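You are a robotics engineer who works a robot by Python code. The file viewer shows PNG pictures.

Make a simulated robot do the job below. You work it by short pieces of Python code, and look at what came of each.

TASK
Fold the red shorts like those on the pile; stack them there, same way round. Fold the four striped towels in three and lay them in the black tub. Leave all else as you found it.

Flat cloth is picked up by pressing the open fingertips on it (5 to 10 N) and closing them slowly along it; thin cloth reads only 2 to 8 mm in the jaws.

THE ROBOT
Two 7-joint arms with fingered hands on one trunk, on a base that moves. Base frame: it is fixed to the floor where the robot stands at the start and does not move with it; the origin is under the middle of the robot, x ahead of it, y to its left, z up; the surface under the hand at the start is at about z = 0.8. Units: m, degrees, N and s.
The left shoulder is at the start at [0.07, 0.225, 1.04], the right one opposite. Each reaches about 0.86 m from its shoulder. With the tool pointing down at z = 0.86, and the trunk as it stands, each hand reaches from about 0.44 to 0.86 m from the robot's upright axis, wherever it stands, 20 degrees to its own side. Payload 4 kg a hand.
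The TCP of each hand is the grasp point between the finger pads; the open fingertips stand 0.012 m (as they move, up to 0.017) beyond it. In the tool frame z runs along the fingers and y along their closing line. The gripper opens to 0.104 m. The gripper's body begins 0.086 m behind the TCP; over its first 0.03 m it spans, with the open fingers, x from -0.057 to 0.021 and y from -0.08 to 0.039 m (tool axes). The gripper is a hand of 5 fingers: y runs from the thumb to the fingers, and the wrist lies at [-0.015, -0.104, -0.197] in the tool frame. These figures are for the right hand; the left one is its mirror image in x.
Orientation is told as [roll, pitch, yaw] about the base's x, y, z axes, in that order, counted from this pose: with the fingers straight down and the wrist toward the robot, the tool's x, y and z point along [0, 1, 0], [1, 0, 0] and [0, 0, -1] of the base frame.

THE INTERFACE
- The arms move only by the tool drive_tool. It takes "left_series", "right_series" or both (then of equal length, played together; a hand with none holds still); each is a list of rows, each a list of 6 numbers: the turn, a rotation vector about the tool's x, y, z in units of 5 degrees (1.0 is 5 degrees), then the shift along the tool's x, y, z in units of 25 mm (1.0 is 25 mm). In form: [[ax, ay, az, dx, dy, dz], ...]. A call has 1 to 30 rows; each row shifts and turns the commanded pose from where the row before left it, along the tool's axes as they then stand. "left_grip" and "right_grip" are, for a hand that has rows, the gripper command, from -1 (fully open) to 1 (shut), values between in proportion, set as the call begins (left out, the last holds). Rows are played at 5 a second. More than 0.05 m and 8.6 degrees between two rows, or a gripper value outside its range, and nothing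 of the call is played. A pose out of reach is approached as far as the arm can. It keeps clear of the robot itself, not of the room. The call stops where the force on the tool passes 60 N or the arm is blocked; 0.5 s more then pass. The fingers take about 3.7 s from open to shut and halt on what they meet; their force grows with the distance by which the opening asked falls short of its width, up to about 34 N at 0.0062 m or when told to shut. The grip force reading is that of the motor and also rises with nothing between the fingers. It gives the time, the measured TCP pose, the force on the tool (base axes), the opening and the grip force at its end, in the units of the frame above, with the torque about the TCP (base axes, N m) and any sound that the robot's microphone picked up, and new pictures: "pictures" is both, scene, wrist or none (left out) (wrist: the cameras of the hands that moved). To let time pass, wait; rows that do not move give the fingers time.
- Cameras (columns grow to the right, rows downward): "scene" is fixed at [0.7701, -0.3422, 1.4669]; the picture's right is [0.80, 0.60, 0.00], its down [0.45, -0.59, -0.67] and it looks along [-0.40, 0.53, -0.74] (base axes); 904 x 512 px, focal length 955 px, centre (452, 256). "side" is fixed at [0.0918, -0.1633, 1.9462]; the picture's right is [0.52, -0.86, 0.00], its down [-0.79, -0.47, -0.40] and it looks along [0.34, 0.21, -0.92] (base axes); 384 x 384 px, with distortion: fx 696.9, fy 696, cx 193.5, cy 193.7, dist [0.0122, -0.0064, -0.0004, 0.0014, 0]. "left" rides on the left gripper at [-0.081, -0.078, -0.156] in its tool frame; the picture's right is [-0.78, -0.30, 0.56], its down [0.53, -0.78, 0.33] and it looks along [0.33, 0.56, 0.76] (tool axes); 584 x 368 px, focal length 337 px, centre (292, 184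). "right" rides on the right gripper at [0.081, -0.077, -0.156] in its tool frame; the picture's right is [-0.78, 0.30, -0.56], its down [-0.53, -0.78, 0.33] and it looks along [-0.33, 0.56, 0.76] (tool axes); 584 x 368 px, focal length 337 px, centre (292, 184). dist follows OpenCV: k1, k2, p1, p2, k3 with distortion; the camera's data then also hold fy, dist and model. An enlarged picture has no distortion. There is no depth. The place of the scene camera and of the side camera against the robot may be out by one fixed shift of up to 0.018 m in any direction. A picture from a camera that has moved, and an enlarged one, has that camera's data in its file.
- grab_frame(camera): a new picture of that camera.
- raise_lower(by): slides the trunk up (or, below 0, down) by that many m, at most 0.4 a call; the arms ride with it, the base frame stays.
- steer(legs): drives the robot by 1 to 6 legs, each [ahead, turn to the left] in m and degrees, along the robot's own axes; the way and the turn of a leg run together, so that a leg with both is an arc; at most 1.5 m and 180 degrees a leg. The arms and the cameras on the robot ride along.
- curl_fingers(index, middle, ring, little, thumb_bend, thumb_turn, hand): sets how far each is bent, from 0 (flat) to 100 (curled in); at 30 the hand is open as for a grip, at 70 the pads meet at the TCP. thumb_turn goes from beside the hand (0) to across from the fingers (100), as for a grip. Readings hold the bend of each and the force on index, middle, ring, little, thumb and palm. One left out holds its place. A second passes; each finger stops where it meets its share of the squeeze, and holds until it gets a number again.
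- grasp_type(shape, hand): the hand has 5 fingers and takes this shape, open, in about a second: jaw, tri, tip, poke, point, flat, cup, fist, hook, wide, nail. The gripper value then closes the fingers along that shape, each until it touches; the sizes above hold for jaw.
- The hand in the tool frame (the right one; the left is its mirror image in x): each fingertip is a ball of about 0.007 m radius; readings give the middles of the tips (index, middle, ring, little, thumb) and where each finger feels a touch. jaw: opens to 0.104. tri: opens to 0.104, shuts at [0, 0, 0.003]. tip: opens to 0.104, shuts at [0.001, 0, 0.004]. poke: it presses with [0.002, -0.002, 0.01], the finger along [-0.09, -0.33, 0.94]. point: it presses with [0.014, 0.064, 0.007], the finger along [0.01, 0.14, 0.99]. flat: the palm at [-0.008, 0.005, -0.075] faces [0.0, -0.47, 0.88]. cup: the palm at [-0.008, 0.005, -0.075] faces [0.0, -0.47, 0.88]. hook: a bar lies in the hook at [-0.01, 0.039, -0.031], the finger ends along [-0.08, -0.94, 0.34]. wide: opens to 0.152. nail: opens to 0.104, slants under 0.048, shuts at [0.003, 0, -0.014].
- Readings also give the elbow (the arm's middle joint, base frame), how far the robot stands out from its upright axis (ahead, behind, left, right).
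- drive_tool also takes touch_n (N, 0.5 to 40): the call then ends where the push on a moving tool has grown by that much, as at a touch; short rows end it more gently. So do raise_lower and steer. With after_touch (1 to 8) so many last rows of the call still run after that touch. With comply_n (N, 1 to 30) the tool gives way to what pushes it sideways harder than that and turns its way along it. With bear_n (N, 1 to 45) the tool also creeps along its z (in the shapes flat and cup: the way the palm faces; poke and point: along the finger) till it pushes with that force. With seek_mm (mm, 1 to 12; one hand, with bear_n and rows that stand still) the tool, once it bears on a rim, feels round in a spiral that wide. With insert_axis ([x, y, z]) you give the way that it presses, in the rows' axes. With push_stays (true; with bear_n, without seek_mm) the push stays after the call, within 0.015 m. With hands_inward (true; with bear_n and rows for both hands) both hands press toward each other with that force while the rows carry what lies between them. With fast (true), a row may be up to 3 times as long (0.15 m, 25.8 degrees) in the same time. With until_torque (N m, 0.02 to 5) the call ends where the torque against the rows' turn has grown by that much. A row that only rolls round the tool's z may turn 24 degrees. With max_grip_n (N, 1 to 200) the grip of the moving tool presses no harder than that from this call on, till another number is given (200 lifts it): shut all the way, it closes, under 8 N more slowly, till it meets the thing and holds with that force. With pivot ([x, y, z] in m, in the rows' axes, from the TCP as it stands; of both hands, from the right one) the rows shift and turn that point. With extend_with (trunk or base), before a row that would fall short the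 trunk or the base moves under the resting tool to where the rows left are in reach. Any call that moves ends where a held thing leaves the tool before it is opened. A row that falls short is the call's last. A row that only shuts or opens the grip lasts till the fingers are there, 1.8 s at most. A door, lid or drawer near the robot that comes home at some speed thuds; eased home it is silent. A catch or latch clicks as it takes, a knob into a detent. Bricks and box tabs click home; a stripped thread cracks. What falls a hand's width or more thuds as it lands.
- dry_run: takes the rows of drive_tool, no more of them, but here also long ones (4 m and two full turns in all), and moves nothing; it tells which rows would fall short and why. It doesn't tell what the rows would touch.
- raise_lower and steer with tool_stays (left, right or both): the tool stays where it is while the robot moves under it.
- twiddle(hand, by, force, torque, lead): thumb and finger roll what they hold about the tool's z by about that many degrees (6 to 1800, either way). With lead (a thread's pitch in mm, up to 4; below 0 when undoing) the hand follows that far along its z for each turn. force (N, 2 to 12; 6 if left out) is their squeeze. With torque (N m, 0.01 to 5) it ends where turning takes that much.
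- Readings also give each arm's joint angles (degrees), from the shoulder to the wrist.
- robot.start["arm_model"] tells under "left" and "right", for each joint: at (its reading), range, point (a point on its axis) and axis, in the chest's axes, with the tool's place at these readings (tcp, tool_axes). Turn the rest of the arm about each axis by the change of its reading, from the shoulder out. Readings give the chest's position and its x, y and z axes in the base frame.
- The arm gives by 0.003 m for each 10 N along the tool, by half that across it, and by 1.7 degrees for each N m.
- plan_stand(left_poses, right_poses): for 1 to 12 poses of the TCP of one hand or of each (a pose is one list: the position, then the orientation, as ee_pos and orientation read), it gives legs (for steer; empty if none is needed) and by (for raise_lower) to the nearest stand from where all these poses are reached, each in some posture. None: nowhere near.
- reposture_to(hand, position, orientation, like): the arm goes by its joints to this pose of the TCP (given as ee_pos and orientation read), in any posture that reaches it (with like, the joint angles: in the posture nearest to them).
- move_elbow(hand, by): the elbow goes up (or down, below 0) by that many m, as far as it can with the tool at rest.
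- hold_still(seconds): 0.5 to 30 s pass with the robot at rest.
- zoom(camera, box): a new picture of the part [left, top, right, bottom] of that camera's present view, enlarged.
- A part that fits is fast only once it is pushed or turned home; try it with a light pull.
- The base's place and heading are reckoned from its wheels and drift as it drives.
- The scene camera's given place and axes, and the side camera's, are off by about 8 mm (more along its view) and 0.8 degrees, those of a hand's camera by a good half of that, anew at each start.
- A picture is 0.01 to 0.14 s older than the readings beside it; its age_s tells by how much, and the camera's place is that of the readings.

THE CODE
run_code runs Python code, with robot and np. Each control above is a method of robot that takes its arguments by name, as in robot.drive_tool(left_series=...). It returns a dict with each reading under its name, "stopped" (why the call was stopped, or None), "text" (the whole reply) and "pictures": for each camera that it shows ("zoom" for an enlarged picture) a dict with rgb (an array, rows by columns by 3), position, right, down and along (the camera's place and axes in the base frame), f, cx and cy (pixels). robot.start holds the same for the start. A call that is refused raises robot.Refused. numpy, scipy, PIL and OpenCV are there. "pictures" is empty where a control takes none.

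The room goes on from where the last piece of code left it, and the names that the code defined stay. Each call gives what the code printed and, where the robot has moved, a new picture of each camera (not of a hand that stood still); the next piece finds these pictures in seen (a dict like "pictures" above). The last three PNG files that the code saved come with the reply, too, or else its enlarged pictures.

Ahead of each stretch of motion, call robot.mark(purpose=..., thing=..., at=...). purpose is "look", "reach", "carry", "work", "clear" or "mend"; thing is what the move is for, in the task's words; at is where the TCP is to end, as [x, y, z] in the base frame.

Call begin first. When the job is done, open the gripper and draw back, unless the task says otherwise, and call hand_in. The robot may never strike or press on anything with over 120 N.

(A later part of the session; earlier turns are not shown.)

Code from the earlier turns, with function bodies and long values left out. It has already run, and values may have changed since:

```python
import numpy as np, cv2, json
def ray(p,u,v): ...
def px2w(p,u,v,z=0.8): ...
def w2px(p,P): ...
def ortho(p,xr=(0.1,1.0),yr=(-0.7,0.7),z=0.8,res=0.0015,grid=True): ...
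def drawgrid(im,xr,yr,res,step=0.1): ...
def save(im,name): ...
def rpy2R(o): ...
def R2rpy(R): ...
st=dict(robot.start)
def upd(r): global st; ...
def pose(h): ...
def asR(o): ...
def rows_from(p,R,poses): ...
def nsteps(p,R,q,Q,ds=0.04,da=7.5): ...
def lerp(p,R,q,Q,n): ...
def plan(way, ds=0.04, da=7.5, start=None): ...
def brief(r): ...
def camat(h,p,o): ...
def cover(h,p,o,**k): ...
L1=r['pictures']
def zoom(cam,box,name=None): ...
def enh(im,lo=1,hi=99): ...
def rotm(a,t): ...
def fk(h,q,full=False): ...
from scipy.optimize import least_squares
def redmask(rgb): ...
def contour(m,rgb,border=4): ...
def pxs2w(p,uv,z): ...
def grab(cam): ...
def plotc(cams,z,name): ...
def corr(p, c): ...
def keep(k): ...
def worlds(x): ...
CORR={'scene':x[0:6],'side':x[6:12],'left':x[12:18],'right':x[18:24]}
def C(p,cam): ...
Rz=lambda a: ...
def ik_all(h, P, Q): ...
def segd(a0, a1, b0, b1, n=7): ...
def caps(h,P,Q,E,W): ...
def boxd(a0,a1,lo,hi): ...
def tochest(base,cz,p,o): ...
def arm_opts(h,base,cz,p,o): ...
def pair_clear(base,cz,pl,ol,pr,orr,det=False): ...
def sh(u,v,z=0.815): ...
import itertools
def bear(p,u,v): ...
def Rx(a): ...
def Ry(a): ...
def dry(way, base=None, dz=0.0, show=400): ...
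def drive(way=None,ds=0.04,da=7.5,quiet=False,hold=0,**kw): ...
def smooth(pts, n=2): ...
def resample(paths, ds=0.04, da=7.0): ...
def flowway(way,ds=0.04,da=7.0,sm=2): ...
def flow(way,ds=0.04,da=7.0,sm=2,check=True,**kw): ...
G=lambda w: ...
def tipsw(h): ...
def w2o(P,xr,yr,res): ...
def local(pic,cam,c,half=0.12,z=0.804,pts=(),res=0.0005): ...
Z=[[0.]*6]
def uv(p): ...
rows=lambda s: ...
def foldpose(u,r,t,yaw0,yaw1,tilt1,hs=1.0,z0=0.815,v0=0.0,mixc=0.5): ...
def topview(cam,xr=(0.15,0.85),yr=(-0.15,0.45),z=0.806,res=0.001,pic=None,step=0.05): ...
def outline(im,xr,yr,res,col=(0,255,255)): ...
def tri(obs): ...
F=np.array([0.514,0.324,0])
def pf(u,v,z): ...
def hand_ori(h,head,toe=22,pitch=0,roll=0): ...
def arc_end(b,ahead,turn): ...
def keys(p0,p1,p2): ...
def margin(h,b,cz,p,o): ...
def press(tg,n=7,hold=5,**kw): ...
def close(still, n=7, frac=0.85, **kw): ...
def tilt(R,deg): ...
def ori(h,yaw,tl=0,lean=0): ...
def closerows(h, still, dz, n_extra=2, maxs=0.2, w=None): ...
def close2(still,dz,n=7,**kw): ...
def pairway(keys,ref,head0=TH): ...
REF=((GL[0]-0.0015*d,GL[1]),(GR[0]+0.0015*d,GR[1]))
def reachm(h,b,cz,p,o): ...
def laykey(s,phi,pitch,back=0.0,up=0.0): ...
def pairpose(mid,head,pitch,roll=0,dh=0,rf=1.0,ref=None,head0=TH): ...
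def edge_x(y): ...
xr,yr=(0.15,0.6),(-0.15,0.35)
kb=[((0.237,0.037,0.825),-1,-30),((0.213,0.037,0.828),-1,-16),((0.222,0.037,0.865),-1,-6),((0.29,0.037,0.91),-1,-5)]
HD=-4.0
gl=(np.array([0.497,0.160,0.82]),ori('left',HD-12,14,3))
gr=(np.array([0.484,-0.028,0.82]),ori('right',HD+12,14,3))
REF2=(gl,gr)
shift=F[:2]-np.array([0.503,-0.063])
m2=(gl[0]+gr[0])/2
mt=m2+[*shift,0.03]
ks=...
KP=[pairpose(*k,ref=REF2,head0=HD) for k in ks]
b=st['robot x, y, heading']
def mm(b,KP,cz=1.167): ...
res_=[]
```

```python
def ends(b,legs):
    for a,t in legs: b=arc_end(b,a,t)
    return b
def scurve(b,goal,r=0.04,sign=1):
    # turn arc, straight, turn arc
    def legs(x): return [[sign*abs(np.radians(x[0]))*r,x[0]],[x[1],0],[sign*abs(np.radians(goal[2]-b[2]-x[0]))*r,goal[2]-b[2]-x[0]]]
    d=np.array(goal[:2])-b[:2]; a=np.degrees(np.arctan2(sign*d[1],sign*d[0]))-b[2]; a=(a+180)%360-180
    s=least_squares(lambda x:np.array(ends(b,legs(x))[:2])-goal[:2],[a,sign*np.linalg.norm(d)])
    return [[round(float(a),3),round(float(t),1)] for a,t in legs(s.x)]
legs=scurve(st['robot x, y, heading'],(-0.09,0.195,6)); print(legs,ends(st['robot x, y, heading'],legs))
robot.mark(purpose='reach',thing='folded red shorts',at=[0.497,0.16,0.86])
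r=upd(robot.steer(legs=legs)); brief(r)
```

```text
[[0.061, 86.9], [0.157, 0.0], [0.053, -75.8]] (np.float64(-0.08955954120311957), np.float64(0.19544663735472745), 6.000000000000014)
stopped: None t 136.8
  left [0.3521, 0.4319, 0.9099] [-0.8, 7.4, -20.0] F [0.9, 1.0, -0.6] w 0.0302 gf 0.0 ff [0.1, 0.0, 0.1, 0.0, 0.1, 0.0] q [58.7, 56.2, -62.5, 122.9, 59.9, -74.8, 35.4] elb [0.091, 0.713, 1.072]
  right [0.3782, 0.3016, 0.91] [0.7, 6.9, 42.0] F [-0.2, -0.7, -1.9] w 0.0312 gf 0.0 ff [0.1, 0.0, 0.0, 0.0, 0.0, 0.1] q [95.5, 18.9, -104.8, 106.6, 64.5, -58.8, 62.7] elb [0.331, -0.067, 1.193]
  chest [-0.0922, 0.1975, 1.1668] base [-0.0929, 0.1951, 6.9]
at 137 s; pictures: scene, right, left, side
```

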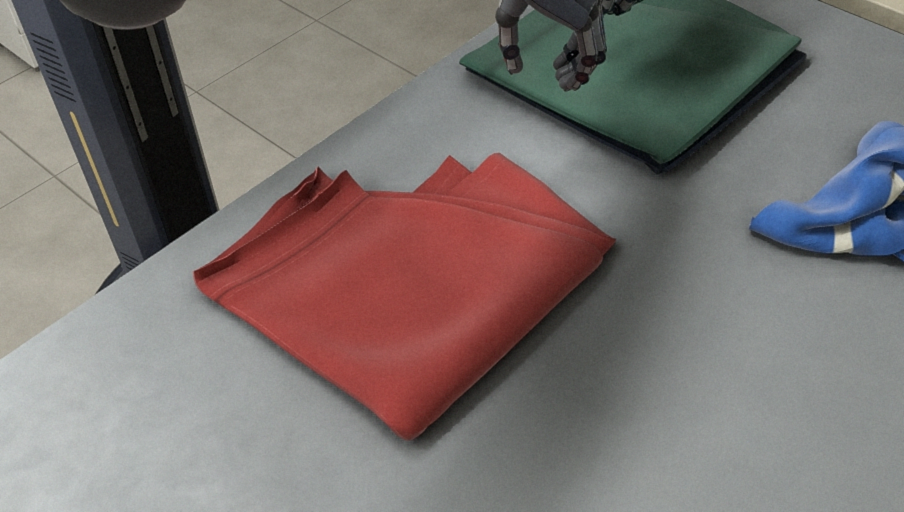

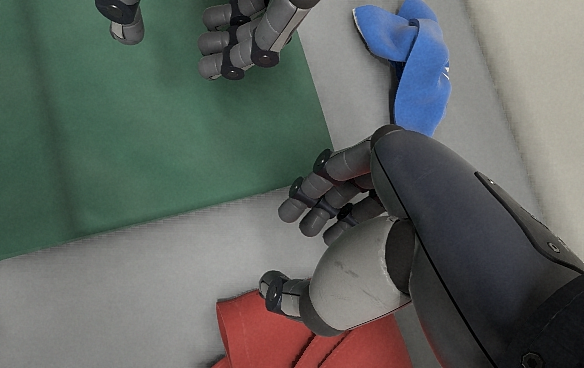

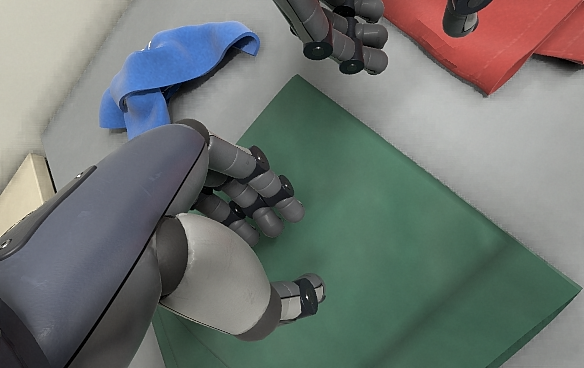

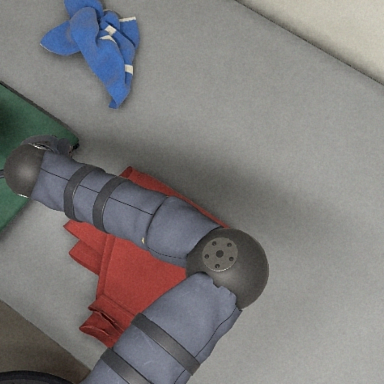

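```python
lc=C(seen['left'],'left'); rc=C(seen['right'],'right'); sc=C(seen['scene'],'scene'); sd=C(seen['side'],'side')
print('far right corner',px2w(lc,298,75,0.828),' near right',px2w(lc,583,289,0.835))
print('red hem corner',px2w(lc,487,96,0.812),px2w(rc,217,301,0.812),'fixed',tri([(sc,498,153),(sd,64,227)]))
print('edge pts',px2w(rc,0,262,0.832),px2w(rc,280,187,0.83),px2w(rc,300,35,0.83),px2w(rc,331,147,0.83))
xr,yr=(0.2,0.85),(0.05,0.7)
save(np.hstack([topview(c,xr,yr,0.828,0.0012,pic=seen[c]) for c in ('left','right','scene')]),'a.png')
```

```text
far right corner [0.505 0.339 0.828]  near right [0.243 0.352 0.835]
red hem corner [0.357 0.275 0.812] [0.359 0.272 0.812] fixed (array([0.359, 0.257, 0.809]), [0.4, 0.2])
edge pts [0.248 0.347 0.832] [0.436 0.34  0.83 ] [0.522 0.484 0.83 ] [0.508 0.362 0.83 ]
at 137 s; pictures: a.png
```

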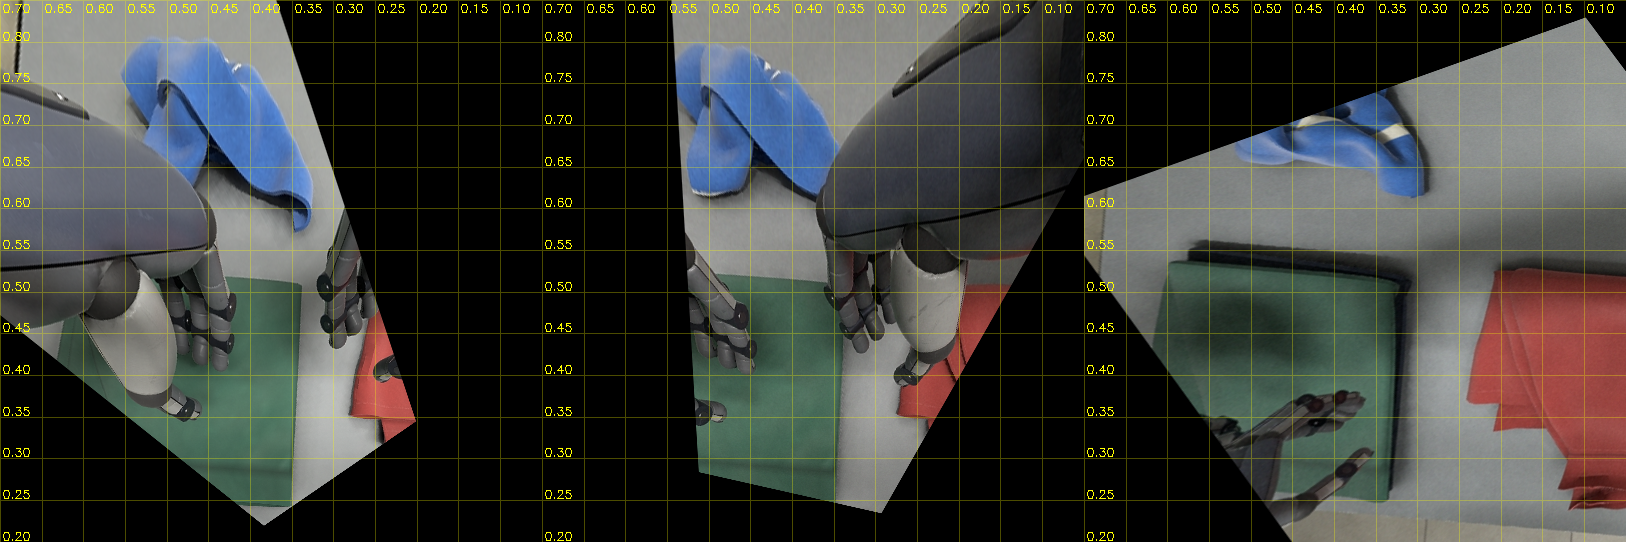

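```python
DR=dict(piv=np.array([0.4,0.3,0]),d=np.array([-0.001,0.014,0]),th=-0.8)
def w2r(P): return DR['piv']+Rz(DR['th'])@(np.array(P,float)-DR['piv'])+DR['d']
def r2w(P): return DR['piv']+Rz(-DR['th'])@(np.array(P,float)-DR['d']-DR['piv'])
def C(p,cam):
    q=corr(p,CORR[cam])
    if cam in ('scene','side'):
        T=Rz(DR['th']); q['position']=w2r(q['position'])
        for k in ('right','down','along'): q[k]=T@q[k]
    return q
HD=-5.0
gl=(w2r([0.501,0.158,0.86]),ori('left',HD-12,12,3)); gr=(w2r([0.486,-0.028,0.86]),ori('right',HD+12,12,3))
robot.mark(purpose='reach',thing='folded red shorts, cross fold',at=(gl[0]-[0,0,0.04]).tolist())
r=flow({'left':[(gl[0]+[-0.03,0.06,0.05],gl[1]),gl],'right':[(gr[0]+[-0.03,0.06,0.05],gr[1]),gr]},left_grip=G(0.052),right_grip=G(0.052),pictures='both')
save(np.hstack([local(r['pictures'][h],h,pose(h)[0],z=0.815,pts=tipsw(h),half=0.12) for h in ('left','right')]),'a.png')
```

```text
stopped: None t 139.7
  left [0.4982, 0.1693, 0.8593] [-2.9, 11.9, -16.8] F [0.5, -0.6, 1.2] w 0.0515 gf 0.1 ff [0.0, 0.1, 0.0, 0.0, 0.0, 0.0] q [67.3, 1.3, -71.9, 69.0, 48.6, -75.9, 40.6] elb [0.256, 0.455, 1.044]
  right [0.4802, -0.0153, 0.8595] [3.1, 12.2, 7.0] F [1.4, 0.7, 0.4] w 0.0511 gf 0.0 ff [0.0, 0.0, 0.0, 0.1, 0.0, 0.0] q [93.3, 58.9, -110.8, 103.2, 68.4, -53.6, 54.6] elb [0.223, -0.266, 1.169]
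  chest [-0.0919, 0.1971, 1.1658] base [-0.0929, 0.1951, 6.9]
Traceback (most recent call last):
  File "code69", line 15, in <module>
    save(np.hstack([local(r['pictures'][h],h,pose(h)[0],z=0.815,pts=tipsw(h),half=0.12) for h in ('left','right')]),'a.png')
         ~~~~~~~~~^^^^^^^^^^^^^^^^^^^^^^^^^^^^^^^^^^^^^^^^^^^^^^^^^^^^^^^^^^^^^^^^^^^^^^^^^^^^^^^^^^^^^^^^^^^^^^^^^
ValueError: all the input array dimensions except for the concatenation axis must match exactly, but along dimension 0, the array at index 0 has size 480 and the array at index 1 has size 481
at 140 s; pictures: scene, right, left, side
```

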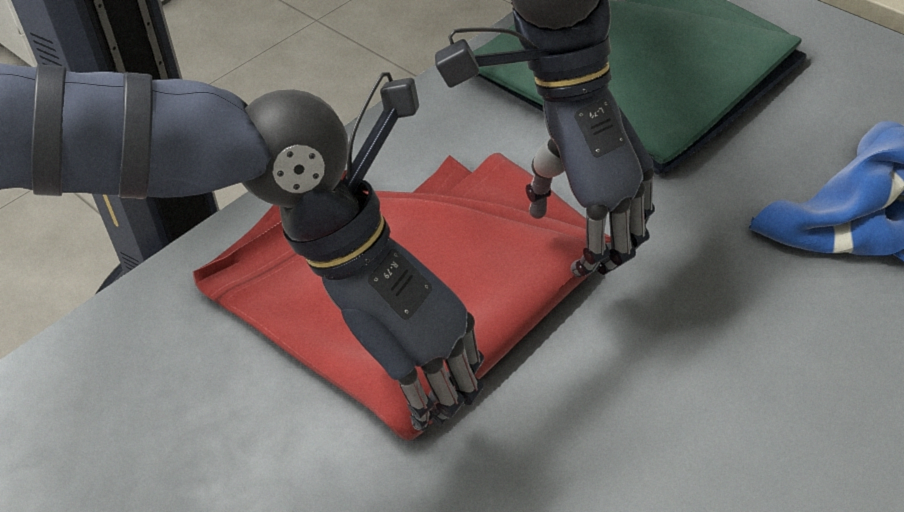

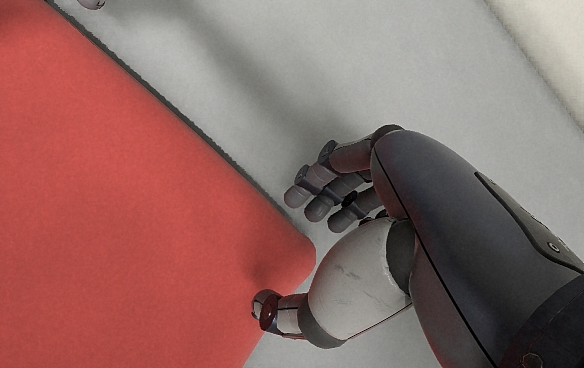

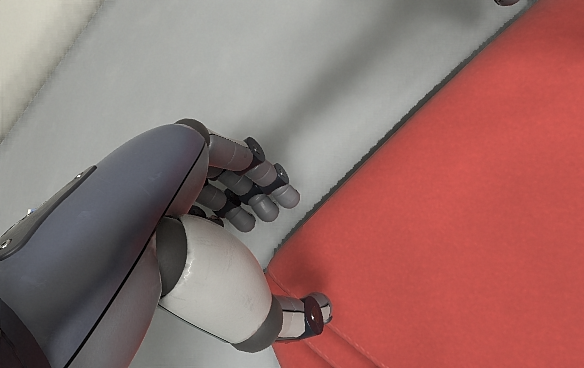

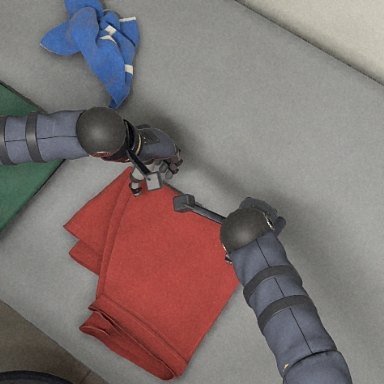

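```python
def hs(ims):
    H=max(i.shape[0] for i in ims); return np.hstack([np.pad(i,((0,H-i.shape[0]),(0,0),(0,0))) for i in ims])
def vs(ims):
    W=max(i.shape[1] for i in ims); return np.vstack([np.pad(i,((0,0),(0,W-i.shape[1]),(0,0))) for i in ims])
def land(hands=('left','right'),z=0.806,half=0.12,name='a.png'):
    save(hs([local(grab(h),h,pose(h)[0],z=z,pts=tipsw(h),half=half) for h in hands]),name)
land(z=0.815)
```

```text
at 140 s; pictures: a.png
```

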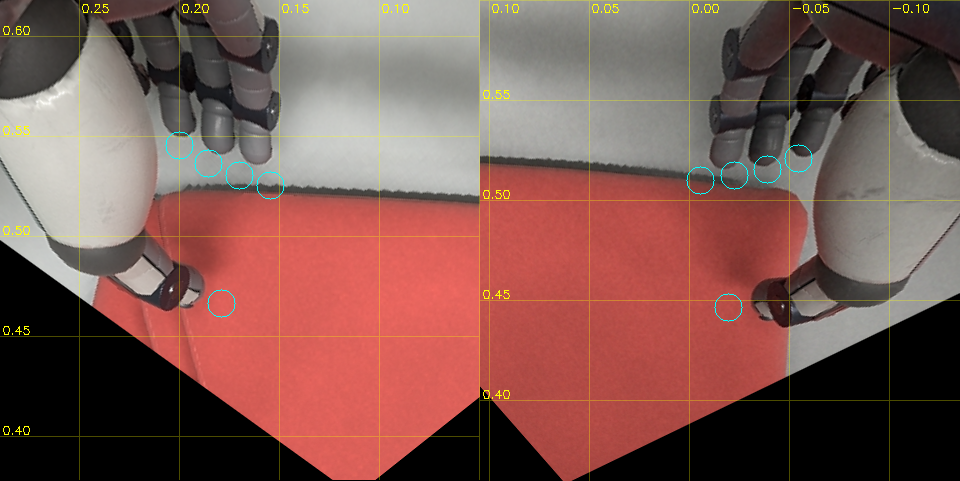

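```python
tl=pose('left')[0]+[0.008,0.0,0]; tr=pose('right')[0]+[0.009,-0.003,0]
robot.mark(purpose='reach',thing='folded red shorts, cross fold',at=[tl[0]-0.02,tl[1],0.82])
r=drive({'left':[((tl[0],tl[1],0.84),gl[1])],'right':[((tr[0],tr[1],0.84),gr[1])]},ds=0.02,quiet=True)
r=press({'left':((tl[0],tl[1],0.823),gl[1]),'right':((tr[0],tr[1],0.823),gr[1])},n=8)
print(tipsw('left'),tipsw('right'))
def close2(still,dz,n=7,maxs=0.2,**kw):
    rs={h:rows_from(*pose(h),closerows(h,s,dz[h] if isinstance(dz,dict) else dz,maxs=maxs)) for h,s in still.items()}; m=max(len(v) for v in rs.values())+3
    a={}
    for h,v in rs.items(): a[h+'_series']=v+Z*(m-len(v)); a[h+'_grip']=1
    r=upd(robot.drive_tool(**a,bear_n=n,**kw)); brief(r)
    if 'short' in r['text']: print([l for l in r['text'].split('\n') if 'short' in l])
    return r
```

```text
stopped: None t 143.2
  left [0.5048, 0.1695, 0.8179] [-2.8, 11.5, -17.2] F [2.0, 0.2, 6.0] w 0.0517 gf 0.2 ff [1.7, 3.4, 0.0, 0.0, 0.0, 0.0] q [64.8, 0.1, -74.3, 63.7, 47.2, -69.9, 38.8] elb [0.251, 0.447, 1.031]
  right [0.4882, -0.0179, 0.8171] [2.8, 10.7, 6.9] F [1.1, -2.5, 9.4] w 0.0513 gf 0.2 ff [3.2, 5.0, 0.0, 0.0, 0.0, 0.1] q [87.5, 57.0, -111.3, 99.3, 62.6, -48.2, 57.0] elb [0.231, -0.258, 1.151]
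  chest [-0.0933, 0.1972, 1.1665] base [-0.0929, 0.1951, 6.9]
[[0.532 0.154 0.808]
 [0.539 0.171 0.808]
 [0.544 0.185 0.81 ]
 [0.552 0.2   0.82 ]
 [0.473 0.179 0.822]] [[ 0.519 -0.008  0.807]
 [ 0.52  -0.025  0.807]
 [ 0.524 -0.041  0.809]
 [ 0.529 -0.057  0.82 ]
 [ 0.455 -0.022  0.82 ]]
at 143 s; pictures: scene, right, left, side
```

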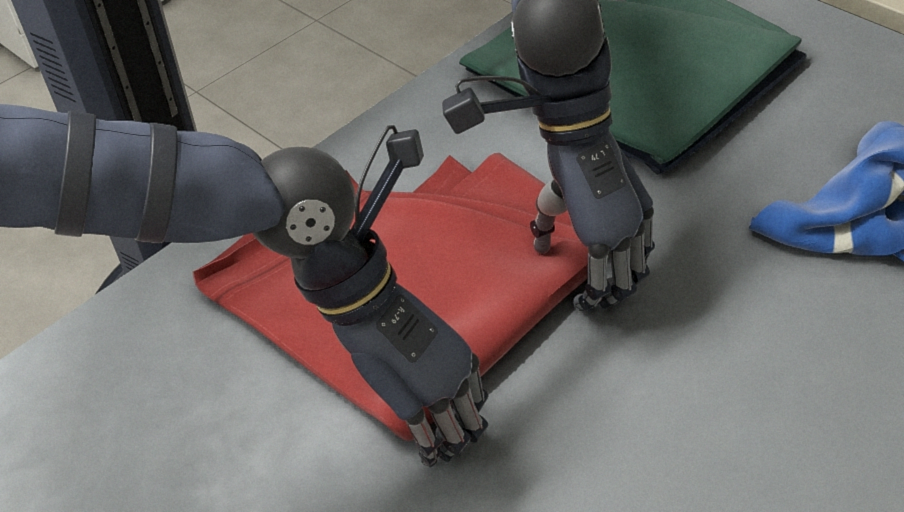

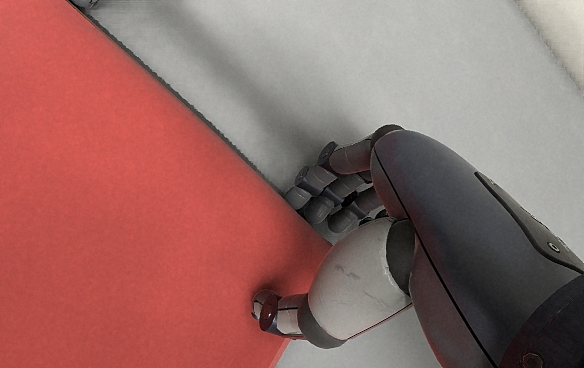

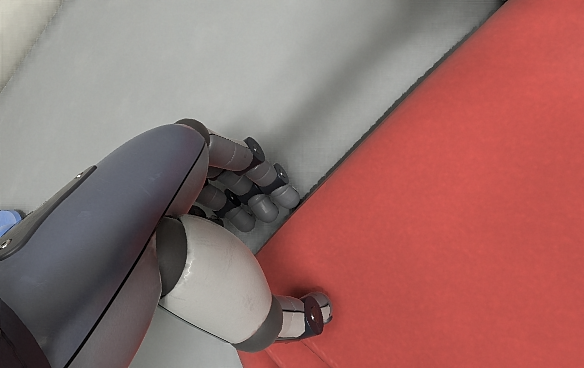

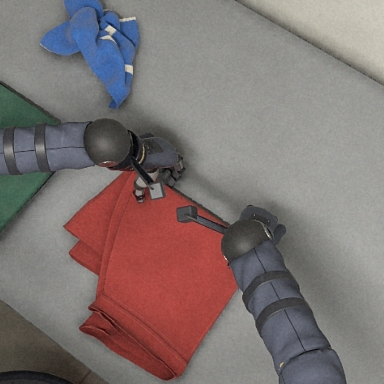

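```python
r=close2({'left':'thumb','right':'thumb'},0.013,n=8,maxs=0.38,pictures='both')
print(tipsw('left'),tipsw('right'))
save(enh(zoom('scene',[330,180,690,490])['rgb']),'b.png')
```

```text
stopped: None t 146.1
  left [0.4809, 0.1743, 0.8171] [-3.8, 22.9, -17.8] F [0.9, -2.5, 8.5] w 0.0 gf 20.3 ff [0.1, 0.1, 0.0, 0.0, 0.0, 0.0] q [66.0, -3.0, -72.4, 57.3, 55.1, -78.1, 33.5] elb [0.255, 0.43, 1.038]
  right [0.4632, -0.0191, 0.8128] [3.1, 22.4, 7.4] F [1.3, 1.7, 3.7] w 0.0004 gf 19.8 ff [0.0, 0.0, 0.0, 0.1, 0.0, 0.0] q [87.9, 54.6, -110.7, 95.2, 77.3, -55.4, 47.0] elb [0.241, -0.249, 1.152]
  chest [-0.0929, 0.1971, 1.1666] base [-0.0929, 0.1951, 6.9]
[[0.482 0.167 0.811]
 [0.486 0.184 0.811]
 [0.489 0.201 0.814]
 [0.498 0.215 0.825]
 [0.467 0.177 0.819]] [[ 0.463 -0.012  0.808]
 [ 0.465 -0.03   0.807]
 [ 0.466 -0.047  0.81 ]
 [ 0.475 -0.062  0.82 ]
 [ 0.446 -0.019  0.817]]
at 146 s; pictures: scene, right, left, side, b.png
```

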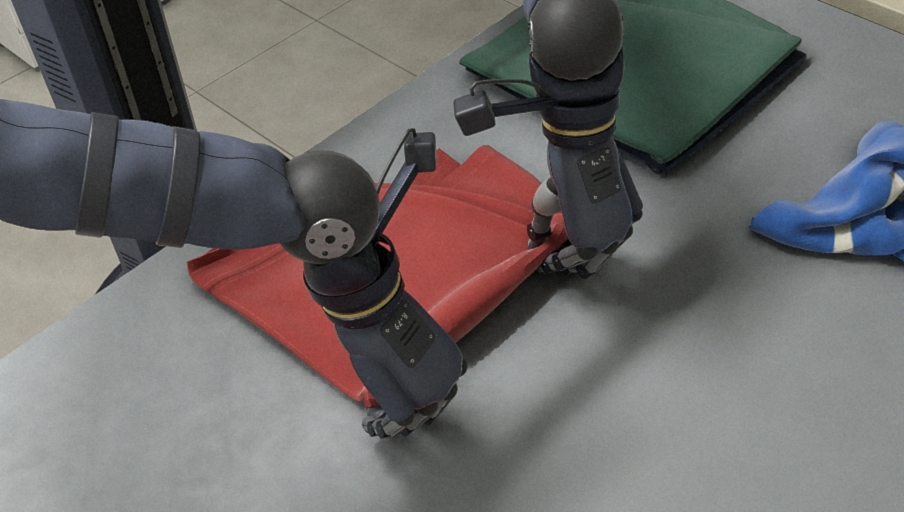

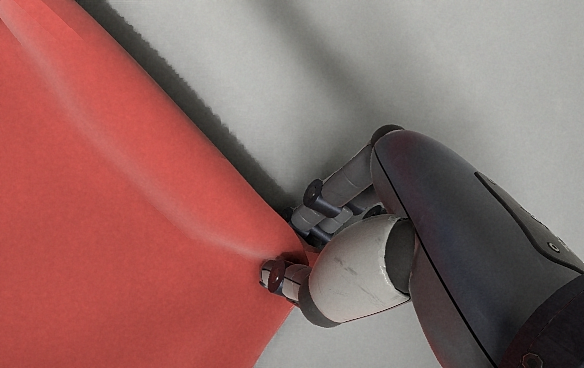

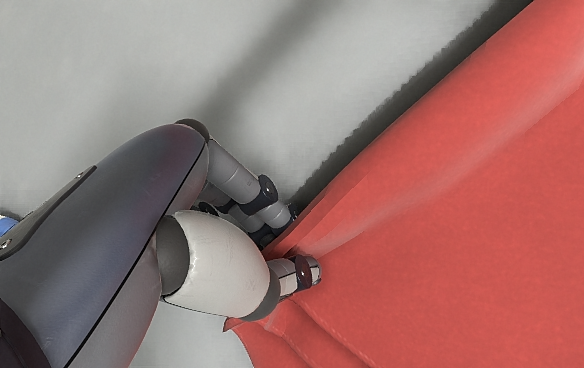

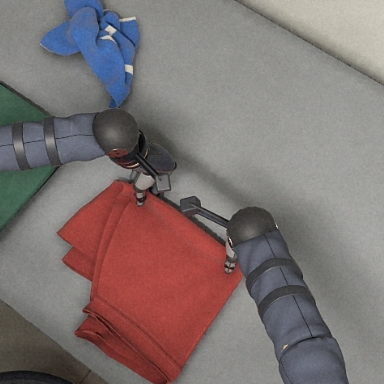

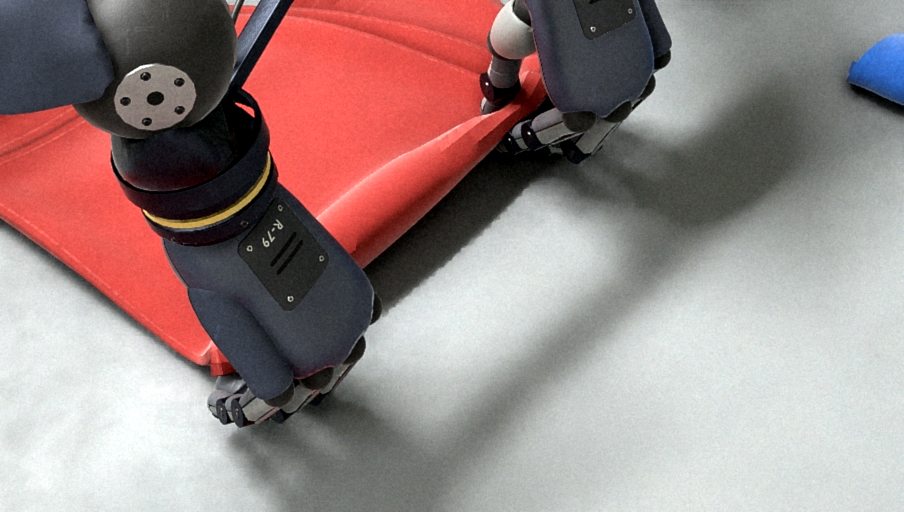

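```python
REF2=(pose('left'),pose('right')); REF2=((REF2[0][0]-[0,0.001,0.002],REF2[0][1]),(REF2[1][0]+[0,0.001,0.002],REF2[1][1])); m2=(REF2[0][0]+REF2[1][0])/2; print(m2)
HD=-5
ks=[(m2+[-0.008,0,0.05],HD,-8),(m2+[-0.06,0.005,0.17],HD,-25),(m2+[-0.12,0.03,0.32],HD,-35)]
robot.mark(purpose='carry',thing='folded red shorts to the pile',at=[0.5,0.565,0.85])
r=flow(pairway(ks,REF2,HD),ds=0.022,da=6,pictures='both')
```

```text
[0.472 0.078 0.815]
stopped: None t 150.2
  left [0.3609, 0.2032, 1.131] [4.0, -11.1, -17.0] F [0.3, -1.1, -0.8] w 0.0 gf 20.1 ff [0.1, 0.0, 0.0, 0.0, 0.0, 0.0] q [95.4, 15.4, -67.7, 119.0, 57.5, -99.9, 69.6] elb [0.26, 0.538, 1.205]
  right [0.3424, 0.0107, 1.1317] [-4.1, -11.7, 6.9] F [1.6, 1.4, -3.5] w 0.0 gf 20.1 ff [0.0, 0.0, 0.0, 0.1, 0.0, 0.1] q [125.1, 70.5, -90.1, 143.4, 75.9, -89.2, 71.0] elb [0.147, -0.307, 1.241]
  chest [-0.0919, 0.1972, 1.1668] base [-0.0929, 0.1951, 6.9]
at 150 s; pictures: scene, right, left, side
```

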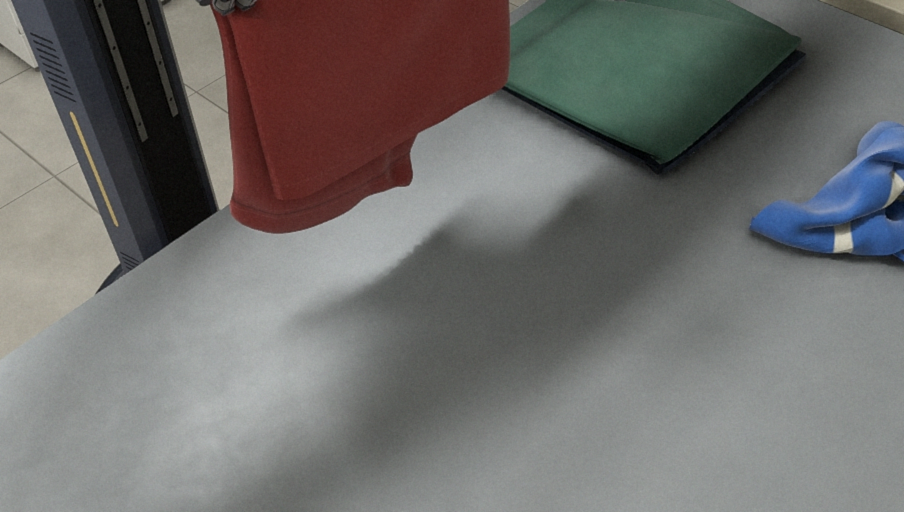

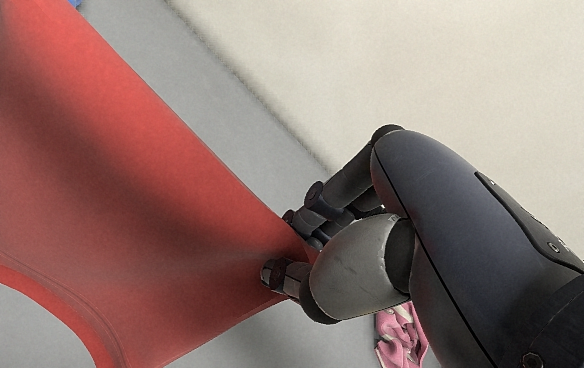

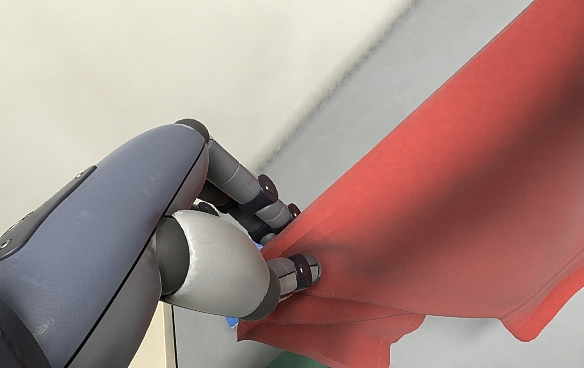

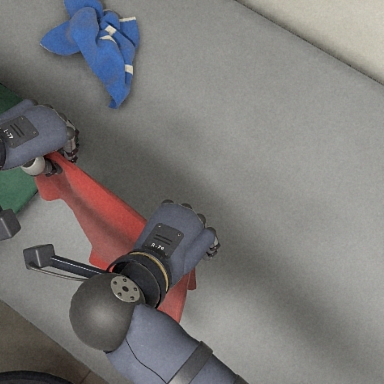

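```python
mt=m2+[0.026,0.388,0]; print(mt)
def K(x,z,pit,dy=0): return (np.array([x,mt[1]+(mt[0]-x)*0.05+dy,z]),HD,pit)
ks=[K(0.30,1.135,-35,-0.16),K(0.245,1.125,-35,-0.02),K(0.238,1.078,-35),K(0.335,0.985,-30),K(0.44,0.90,-18),K(mt[0],0.868,-8)]
print(dry(pairway(ks,REF2,HD)))
robot.mark(purpose='carry',thing='folded red shorts to the pile',at=pairpose(*ks[-1],ref=REF2,head0=HD)[0][0].tolist())
r=flow(pairway(ks[:3],REF2,HD),ds=0.022,da=6,hold=2,pictures='both')
```

```text
[0.498 0.466 0.815]
every row is in reach
stopped: None t 157.3
  left [0.2474, 0.5747, 1.079] [3.6, -11.6, -17.0] F [-0.4, -1.2, 1.0] w 0.0 gf 20.6 ff [0.0, 0.0, 0.0, 0.0, 0.0, 0.1] q [73.0, 109.0, -55.6, 138.7, 95.3, -50.3, 11.4] elb [-0.173, 0.734, 1.204]
  right [0.2299, 0.3825, 1.0781] [-4.1, -11.7, 6.8] F [3.1, 0.6, -1.8] w 0.0 gf 19.9 ff [0.1, 0.0, 0.0, 0.0, 0.0, 0.1] q [127.3, -14.8, -92.1, 109.9, 81.8, -97.4, 122.4] elb [0.241, 0.116, 1.356]
  chest [-0.0918, 0.1971, 1.1665] base [-0.0929, 0.1951, 6.9]
at 157 s; pictures: scene, right, left, side
```

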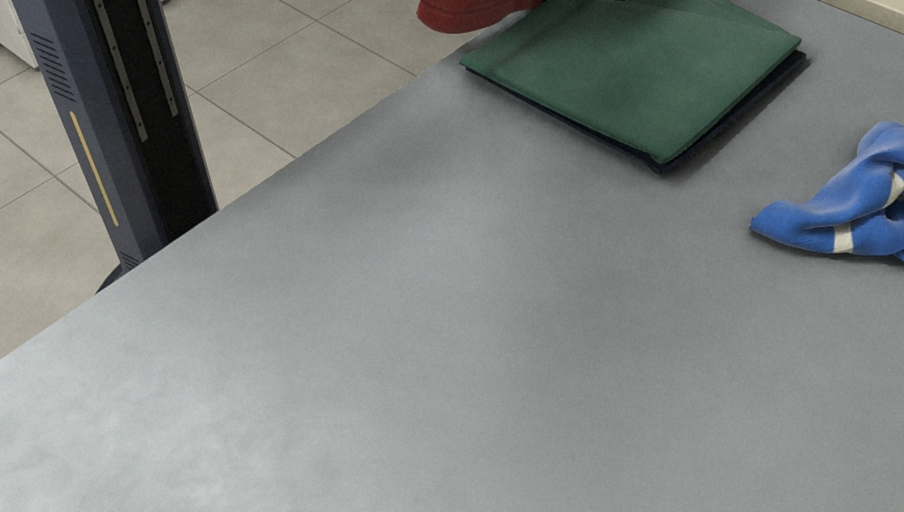

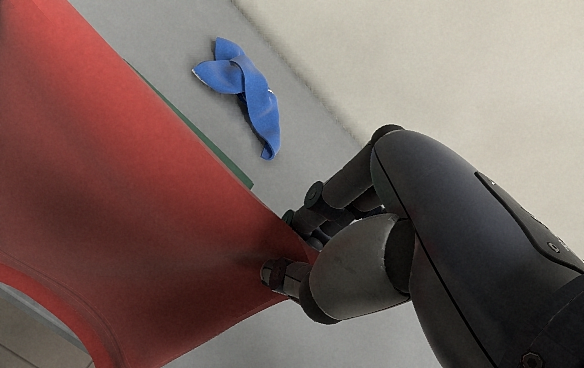

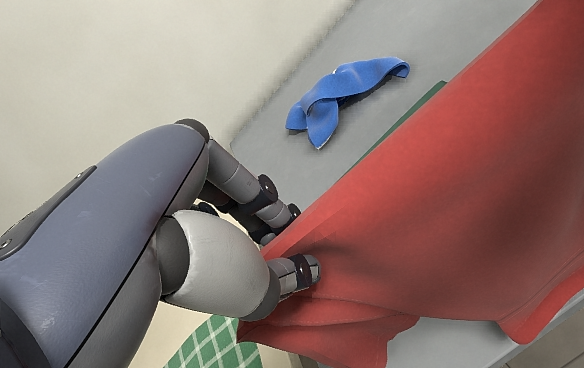

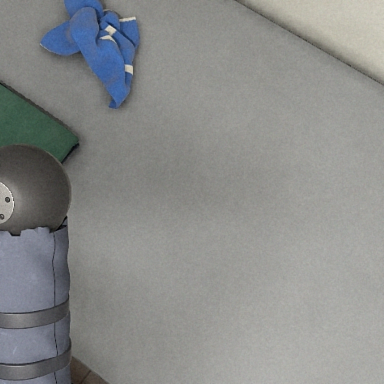

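```python
ks=[K(0.275,1.045,-34),K(0.345,0.985,-30),K(0.44,0.905,-18),K(mt[0]-0.005,0.872,-8)]
r=flow(pairway(ks,REF2,HD),ds=0.014,da=6,pictures='both')
save(enh(zoom('scene',[420,0,860,220])['rgb']),'b.png')
```

```text
stopped: None t 163.6
  left [0.502, 0.5612, 0.872] [-1.9, 15.2, -17.4] F [1.0, 0.3, 0.7] w 0.0 gf 20.2 ff [0.0, 0.1, 0.0, 0.1, 0.0, 0.0] q [69.0, 43.7, -67.6, 71.4, 74.9, -70.3, 0.7] elb [0.159, 0.671, 1.084]
  right [0.4853, 0.3693, 0.8725] [1.4, 14.5, 6.9] F [-0.1, -1.5, 0.5] w 0.0 gf 20.1 ff [0.0, 0.0, 0.1, 0.0, 0.1, 0.0] q [81.4, -2.2, -91.1, 62.8, 62.1, -75.5, 69.6] elb [0.324, 0.055, 1.117]
  chest [-0.0915, 0.1973, 1.1667] base [-0.0929, 0.1951, 6.9]
at 164 s; pictures: scene, right, left, side, b.png
```

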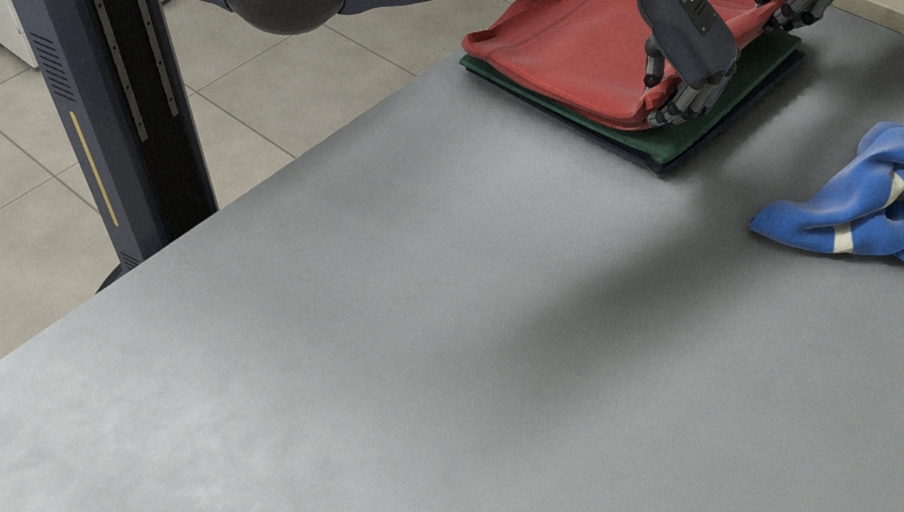

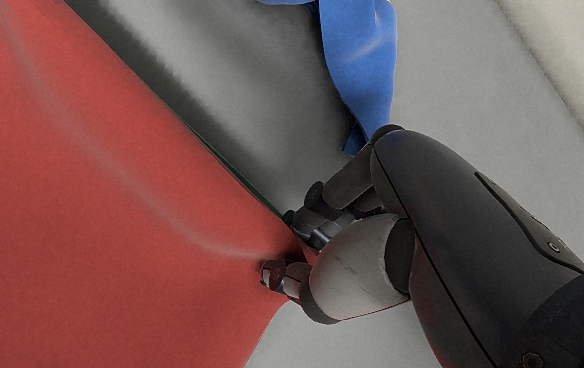

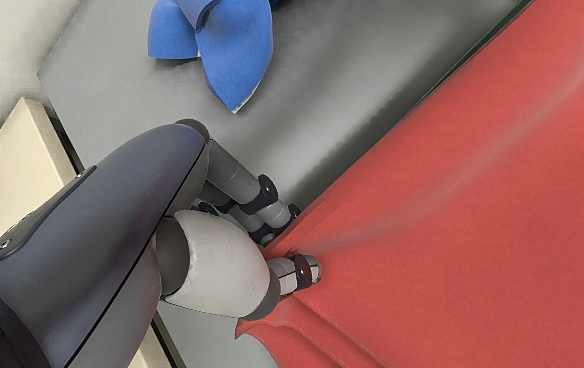

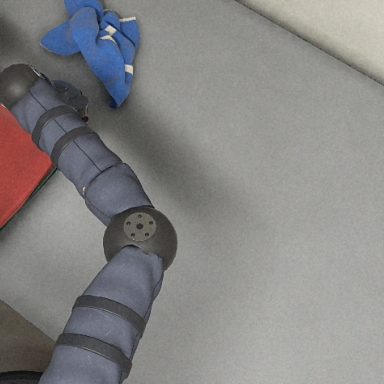

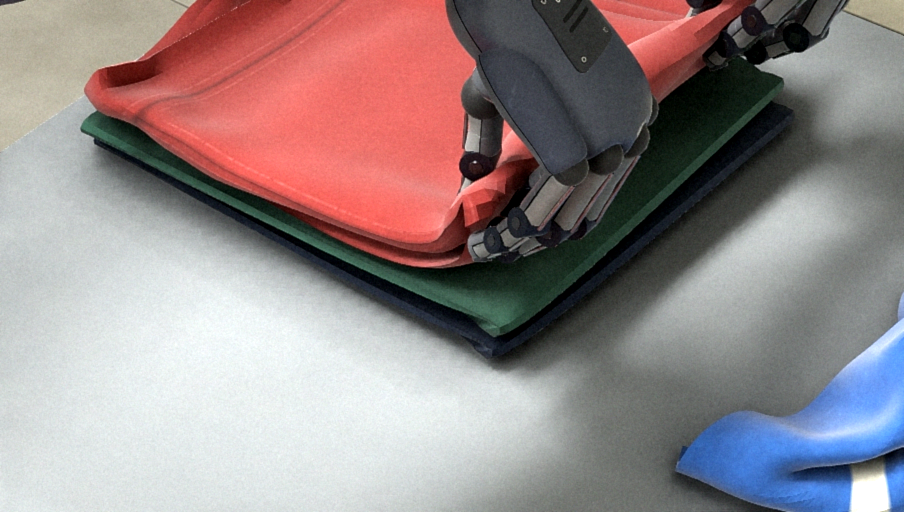

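```python
x0=mt[0]-0.005
robot.mark(purpose='clear',thing='folded red shorts on the pile',at=[0.55,0.56,0.93])
r=flow(pairway([K(x0,0.851,-6)],REF2,HD),ds=0.01,quiet=True)
r=drive(pairway([K(x0+0.003*i,0.851+0.0005*i,-6) for i in range(1,6)],REF2,HD),left_grip=G(0.03),right_grip=G(0.03))
r=flow(pairway([K(x0+0.05,0.852,-10),K(x0+0.065,0.875,-14),K(x0+0.04,0.96,-15)],REF2,HD),ds=0.016,sm=1,pictures='both')
save(enh(zoom('scene',[420,0,860,220])['rgb']),'b.png')
```

```text
stopped: None t 166.2
  left [0.5163, 0.5613, 0.8521] [-2.4, 17.3, -17.5] F [0.3, -2.0, 1.6] w 0.0249 gf 0.0 ff [0.0, 0.0, 0.0, 0.0, 0.0, 0.0] q [69.9, 39.0, -69.7, 62.7, 76.2, -69.7, -3.1] elb [0.179, 0.652, 1.081]
  right [0.4973, 0.3694, 0.8509] [1.8, 16.8, 6.9] F [0.9, -1.4, -1.7] w 0.0315 gf 0.0 ff [0.0, 0.1, 0.1, 0.0, 0.1, 0.0] q [79.0, -4.5, -90.3, 54.9, 63.2, -73.2, 64.3] elb [0.318, 0.067, 1.104]
  chest [-0.092, 0.1972, 1.1667] base [-0.0929, 0.1951, 6.9]
stopped: None t 168.8
  left [0.5424, 0.5594, 0.9605] [-0.8, 8.3, -17.0] F [1.3, -0.2, 0.1] w 0.0296 gf 0.1 ff [0.1, 0.0, 0.0, 0.0, 0.1, 0.0] q [77.4, 41.7, -66.1, 68.2, 76.4, -71.9, -0.6] elb [0.177, 0.664, 1.119]
  right [0.5251, 0.3683, 0.9594] [-0.3, 7.6, 6.5] F [-0.5, -1.1, -1.4] w 0.03 gf 0.1 ff [0.0, 0.0, 0.1, 0.1, 0.1, 0.1] q [89.2, -3.2, -88.3, 60.0, 61.7, -78.7, 66.1] elb [0.326, 0.061, 1.163]
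  chest [-0.092, 0.1972, 1.167] base [-0.0929, 0.1951, 6.9]
at 169 s; pictures: scene, right, left, side, b.png
```

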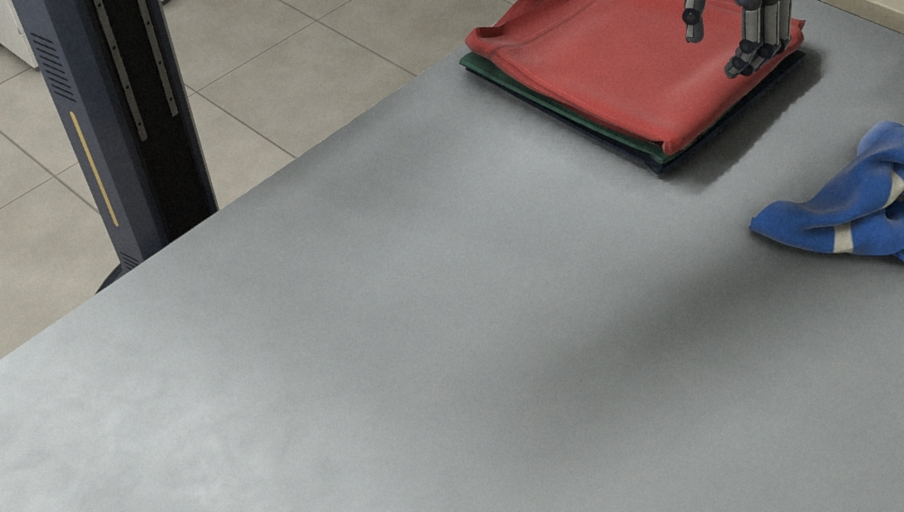

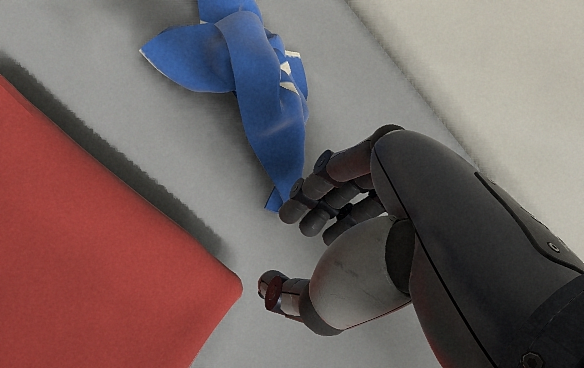

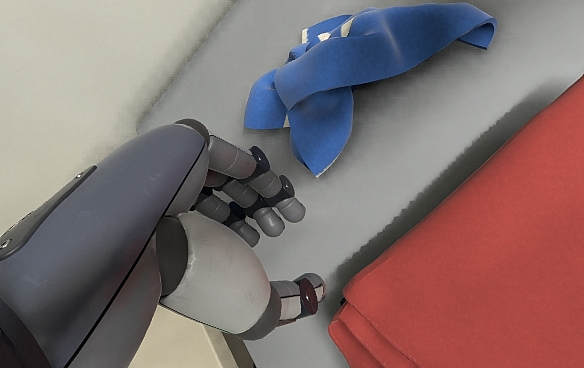

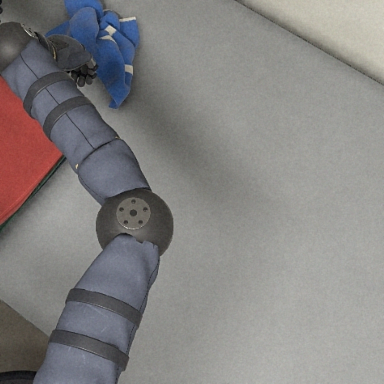

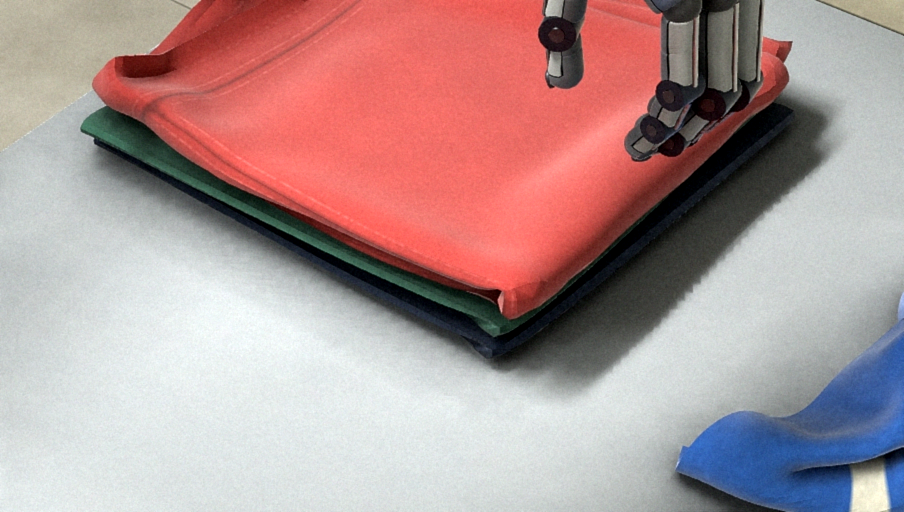

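```python
B1=dict(left=zoom('left',[230,0,510,190]),right=zoom('right',[120,0,330,220]),side=zoom('side',[30,0,160,120]),scene=zoom('scene',[730,110,904,275]))
save(vs([cv2.resize(enh(B1[k]['rgb']),None,fx=1.6,fy=1.6,interpolation=cv2.INTER_CUBIC) for k in ('left','right')]),'a.png')
save(hs([cv2.resize(enh(B1['side']['rgb']),None,fx=1.5,fy=1.5,interpolation=cv2.INTER_CUBIC),enh(B1['scene']['rgb'])]),'b.png')
old=L1['left']; save(cv2.resize(old['rgb'][55:215,405:565],None,fx=5,fy=5,interpolation=cv2.INTER_CUBIC),'c.png')
```

```text
at 169 s; pictures: a.png, b.png, c.png
```

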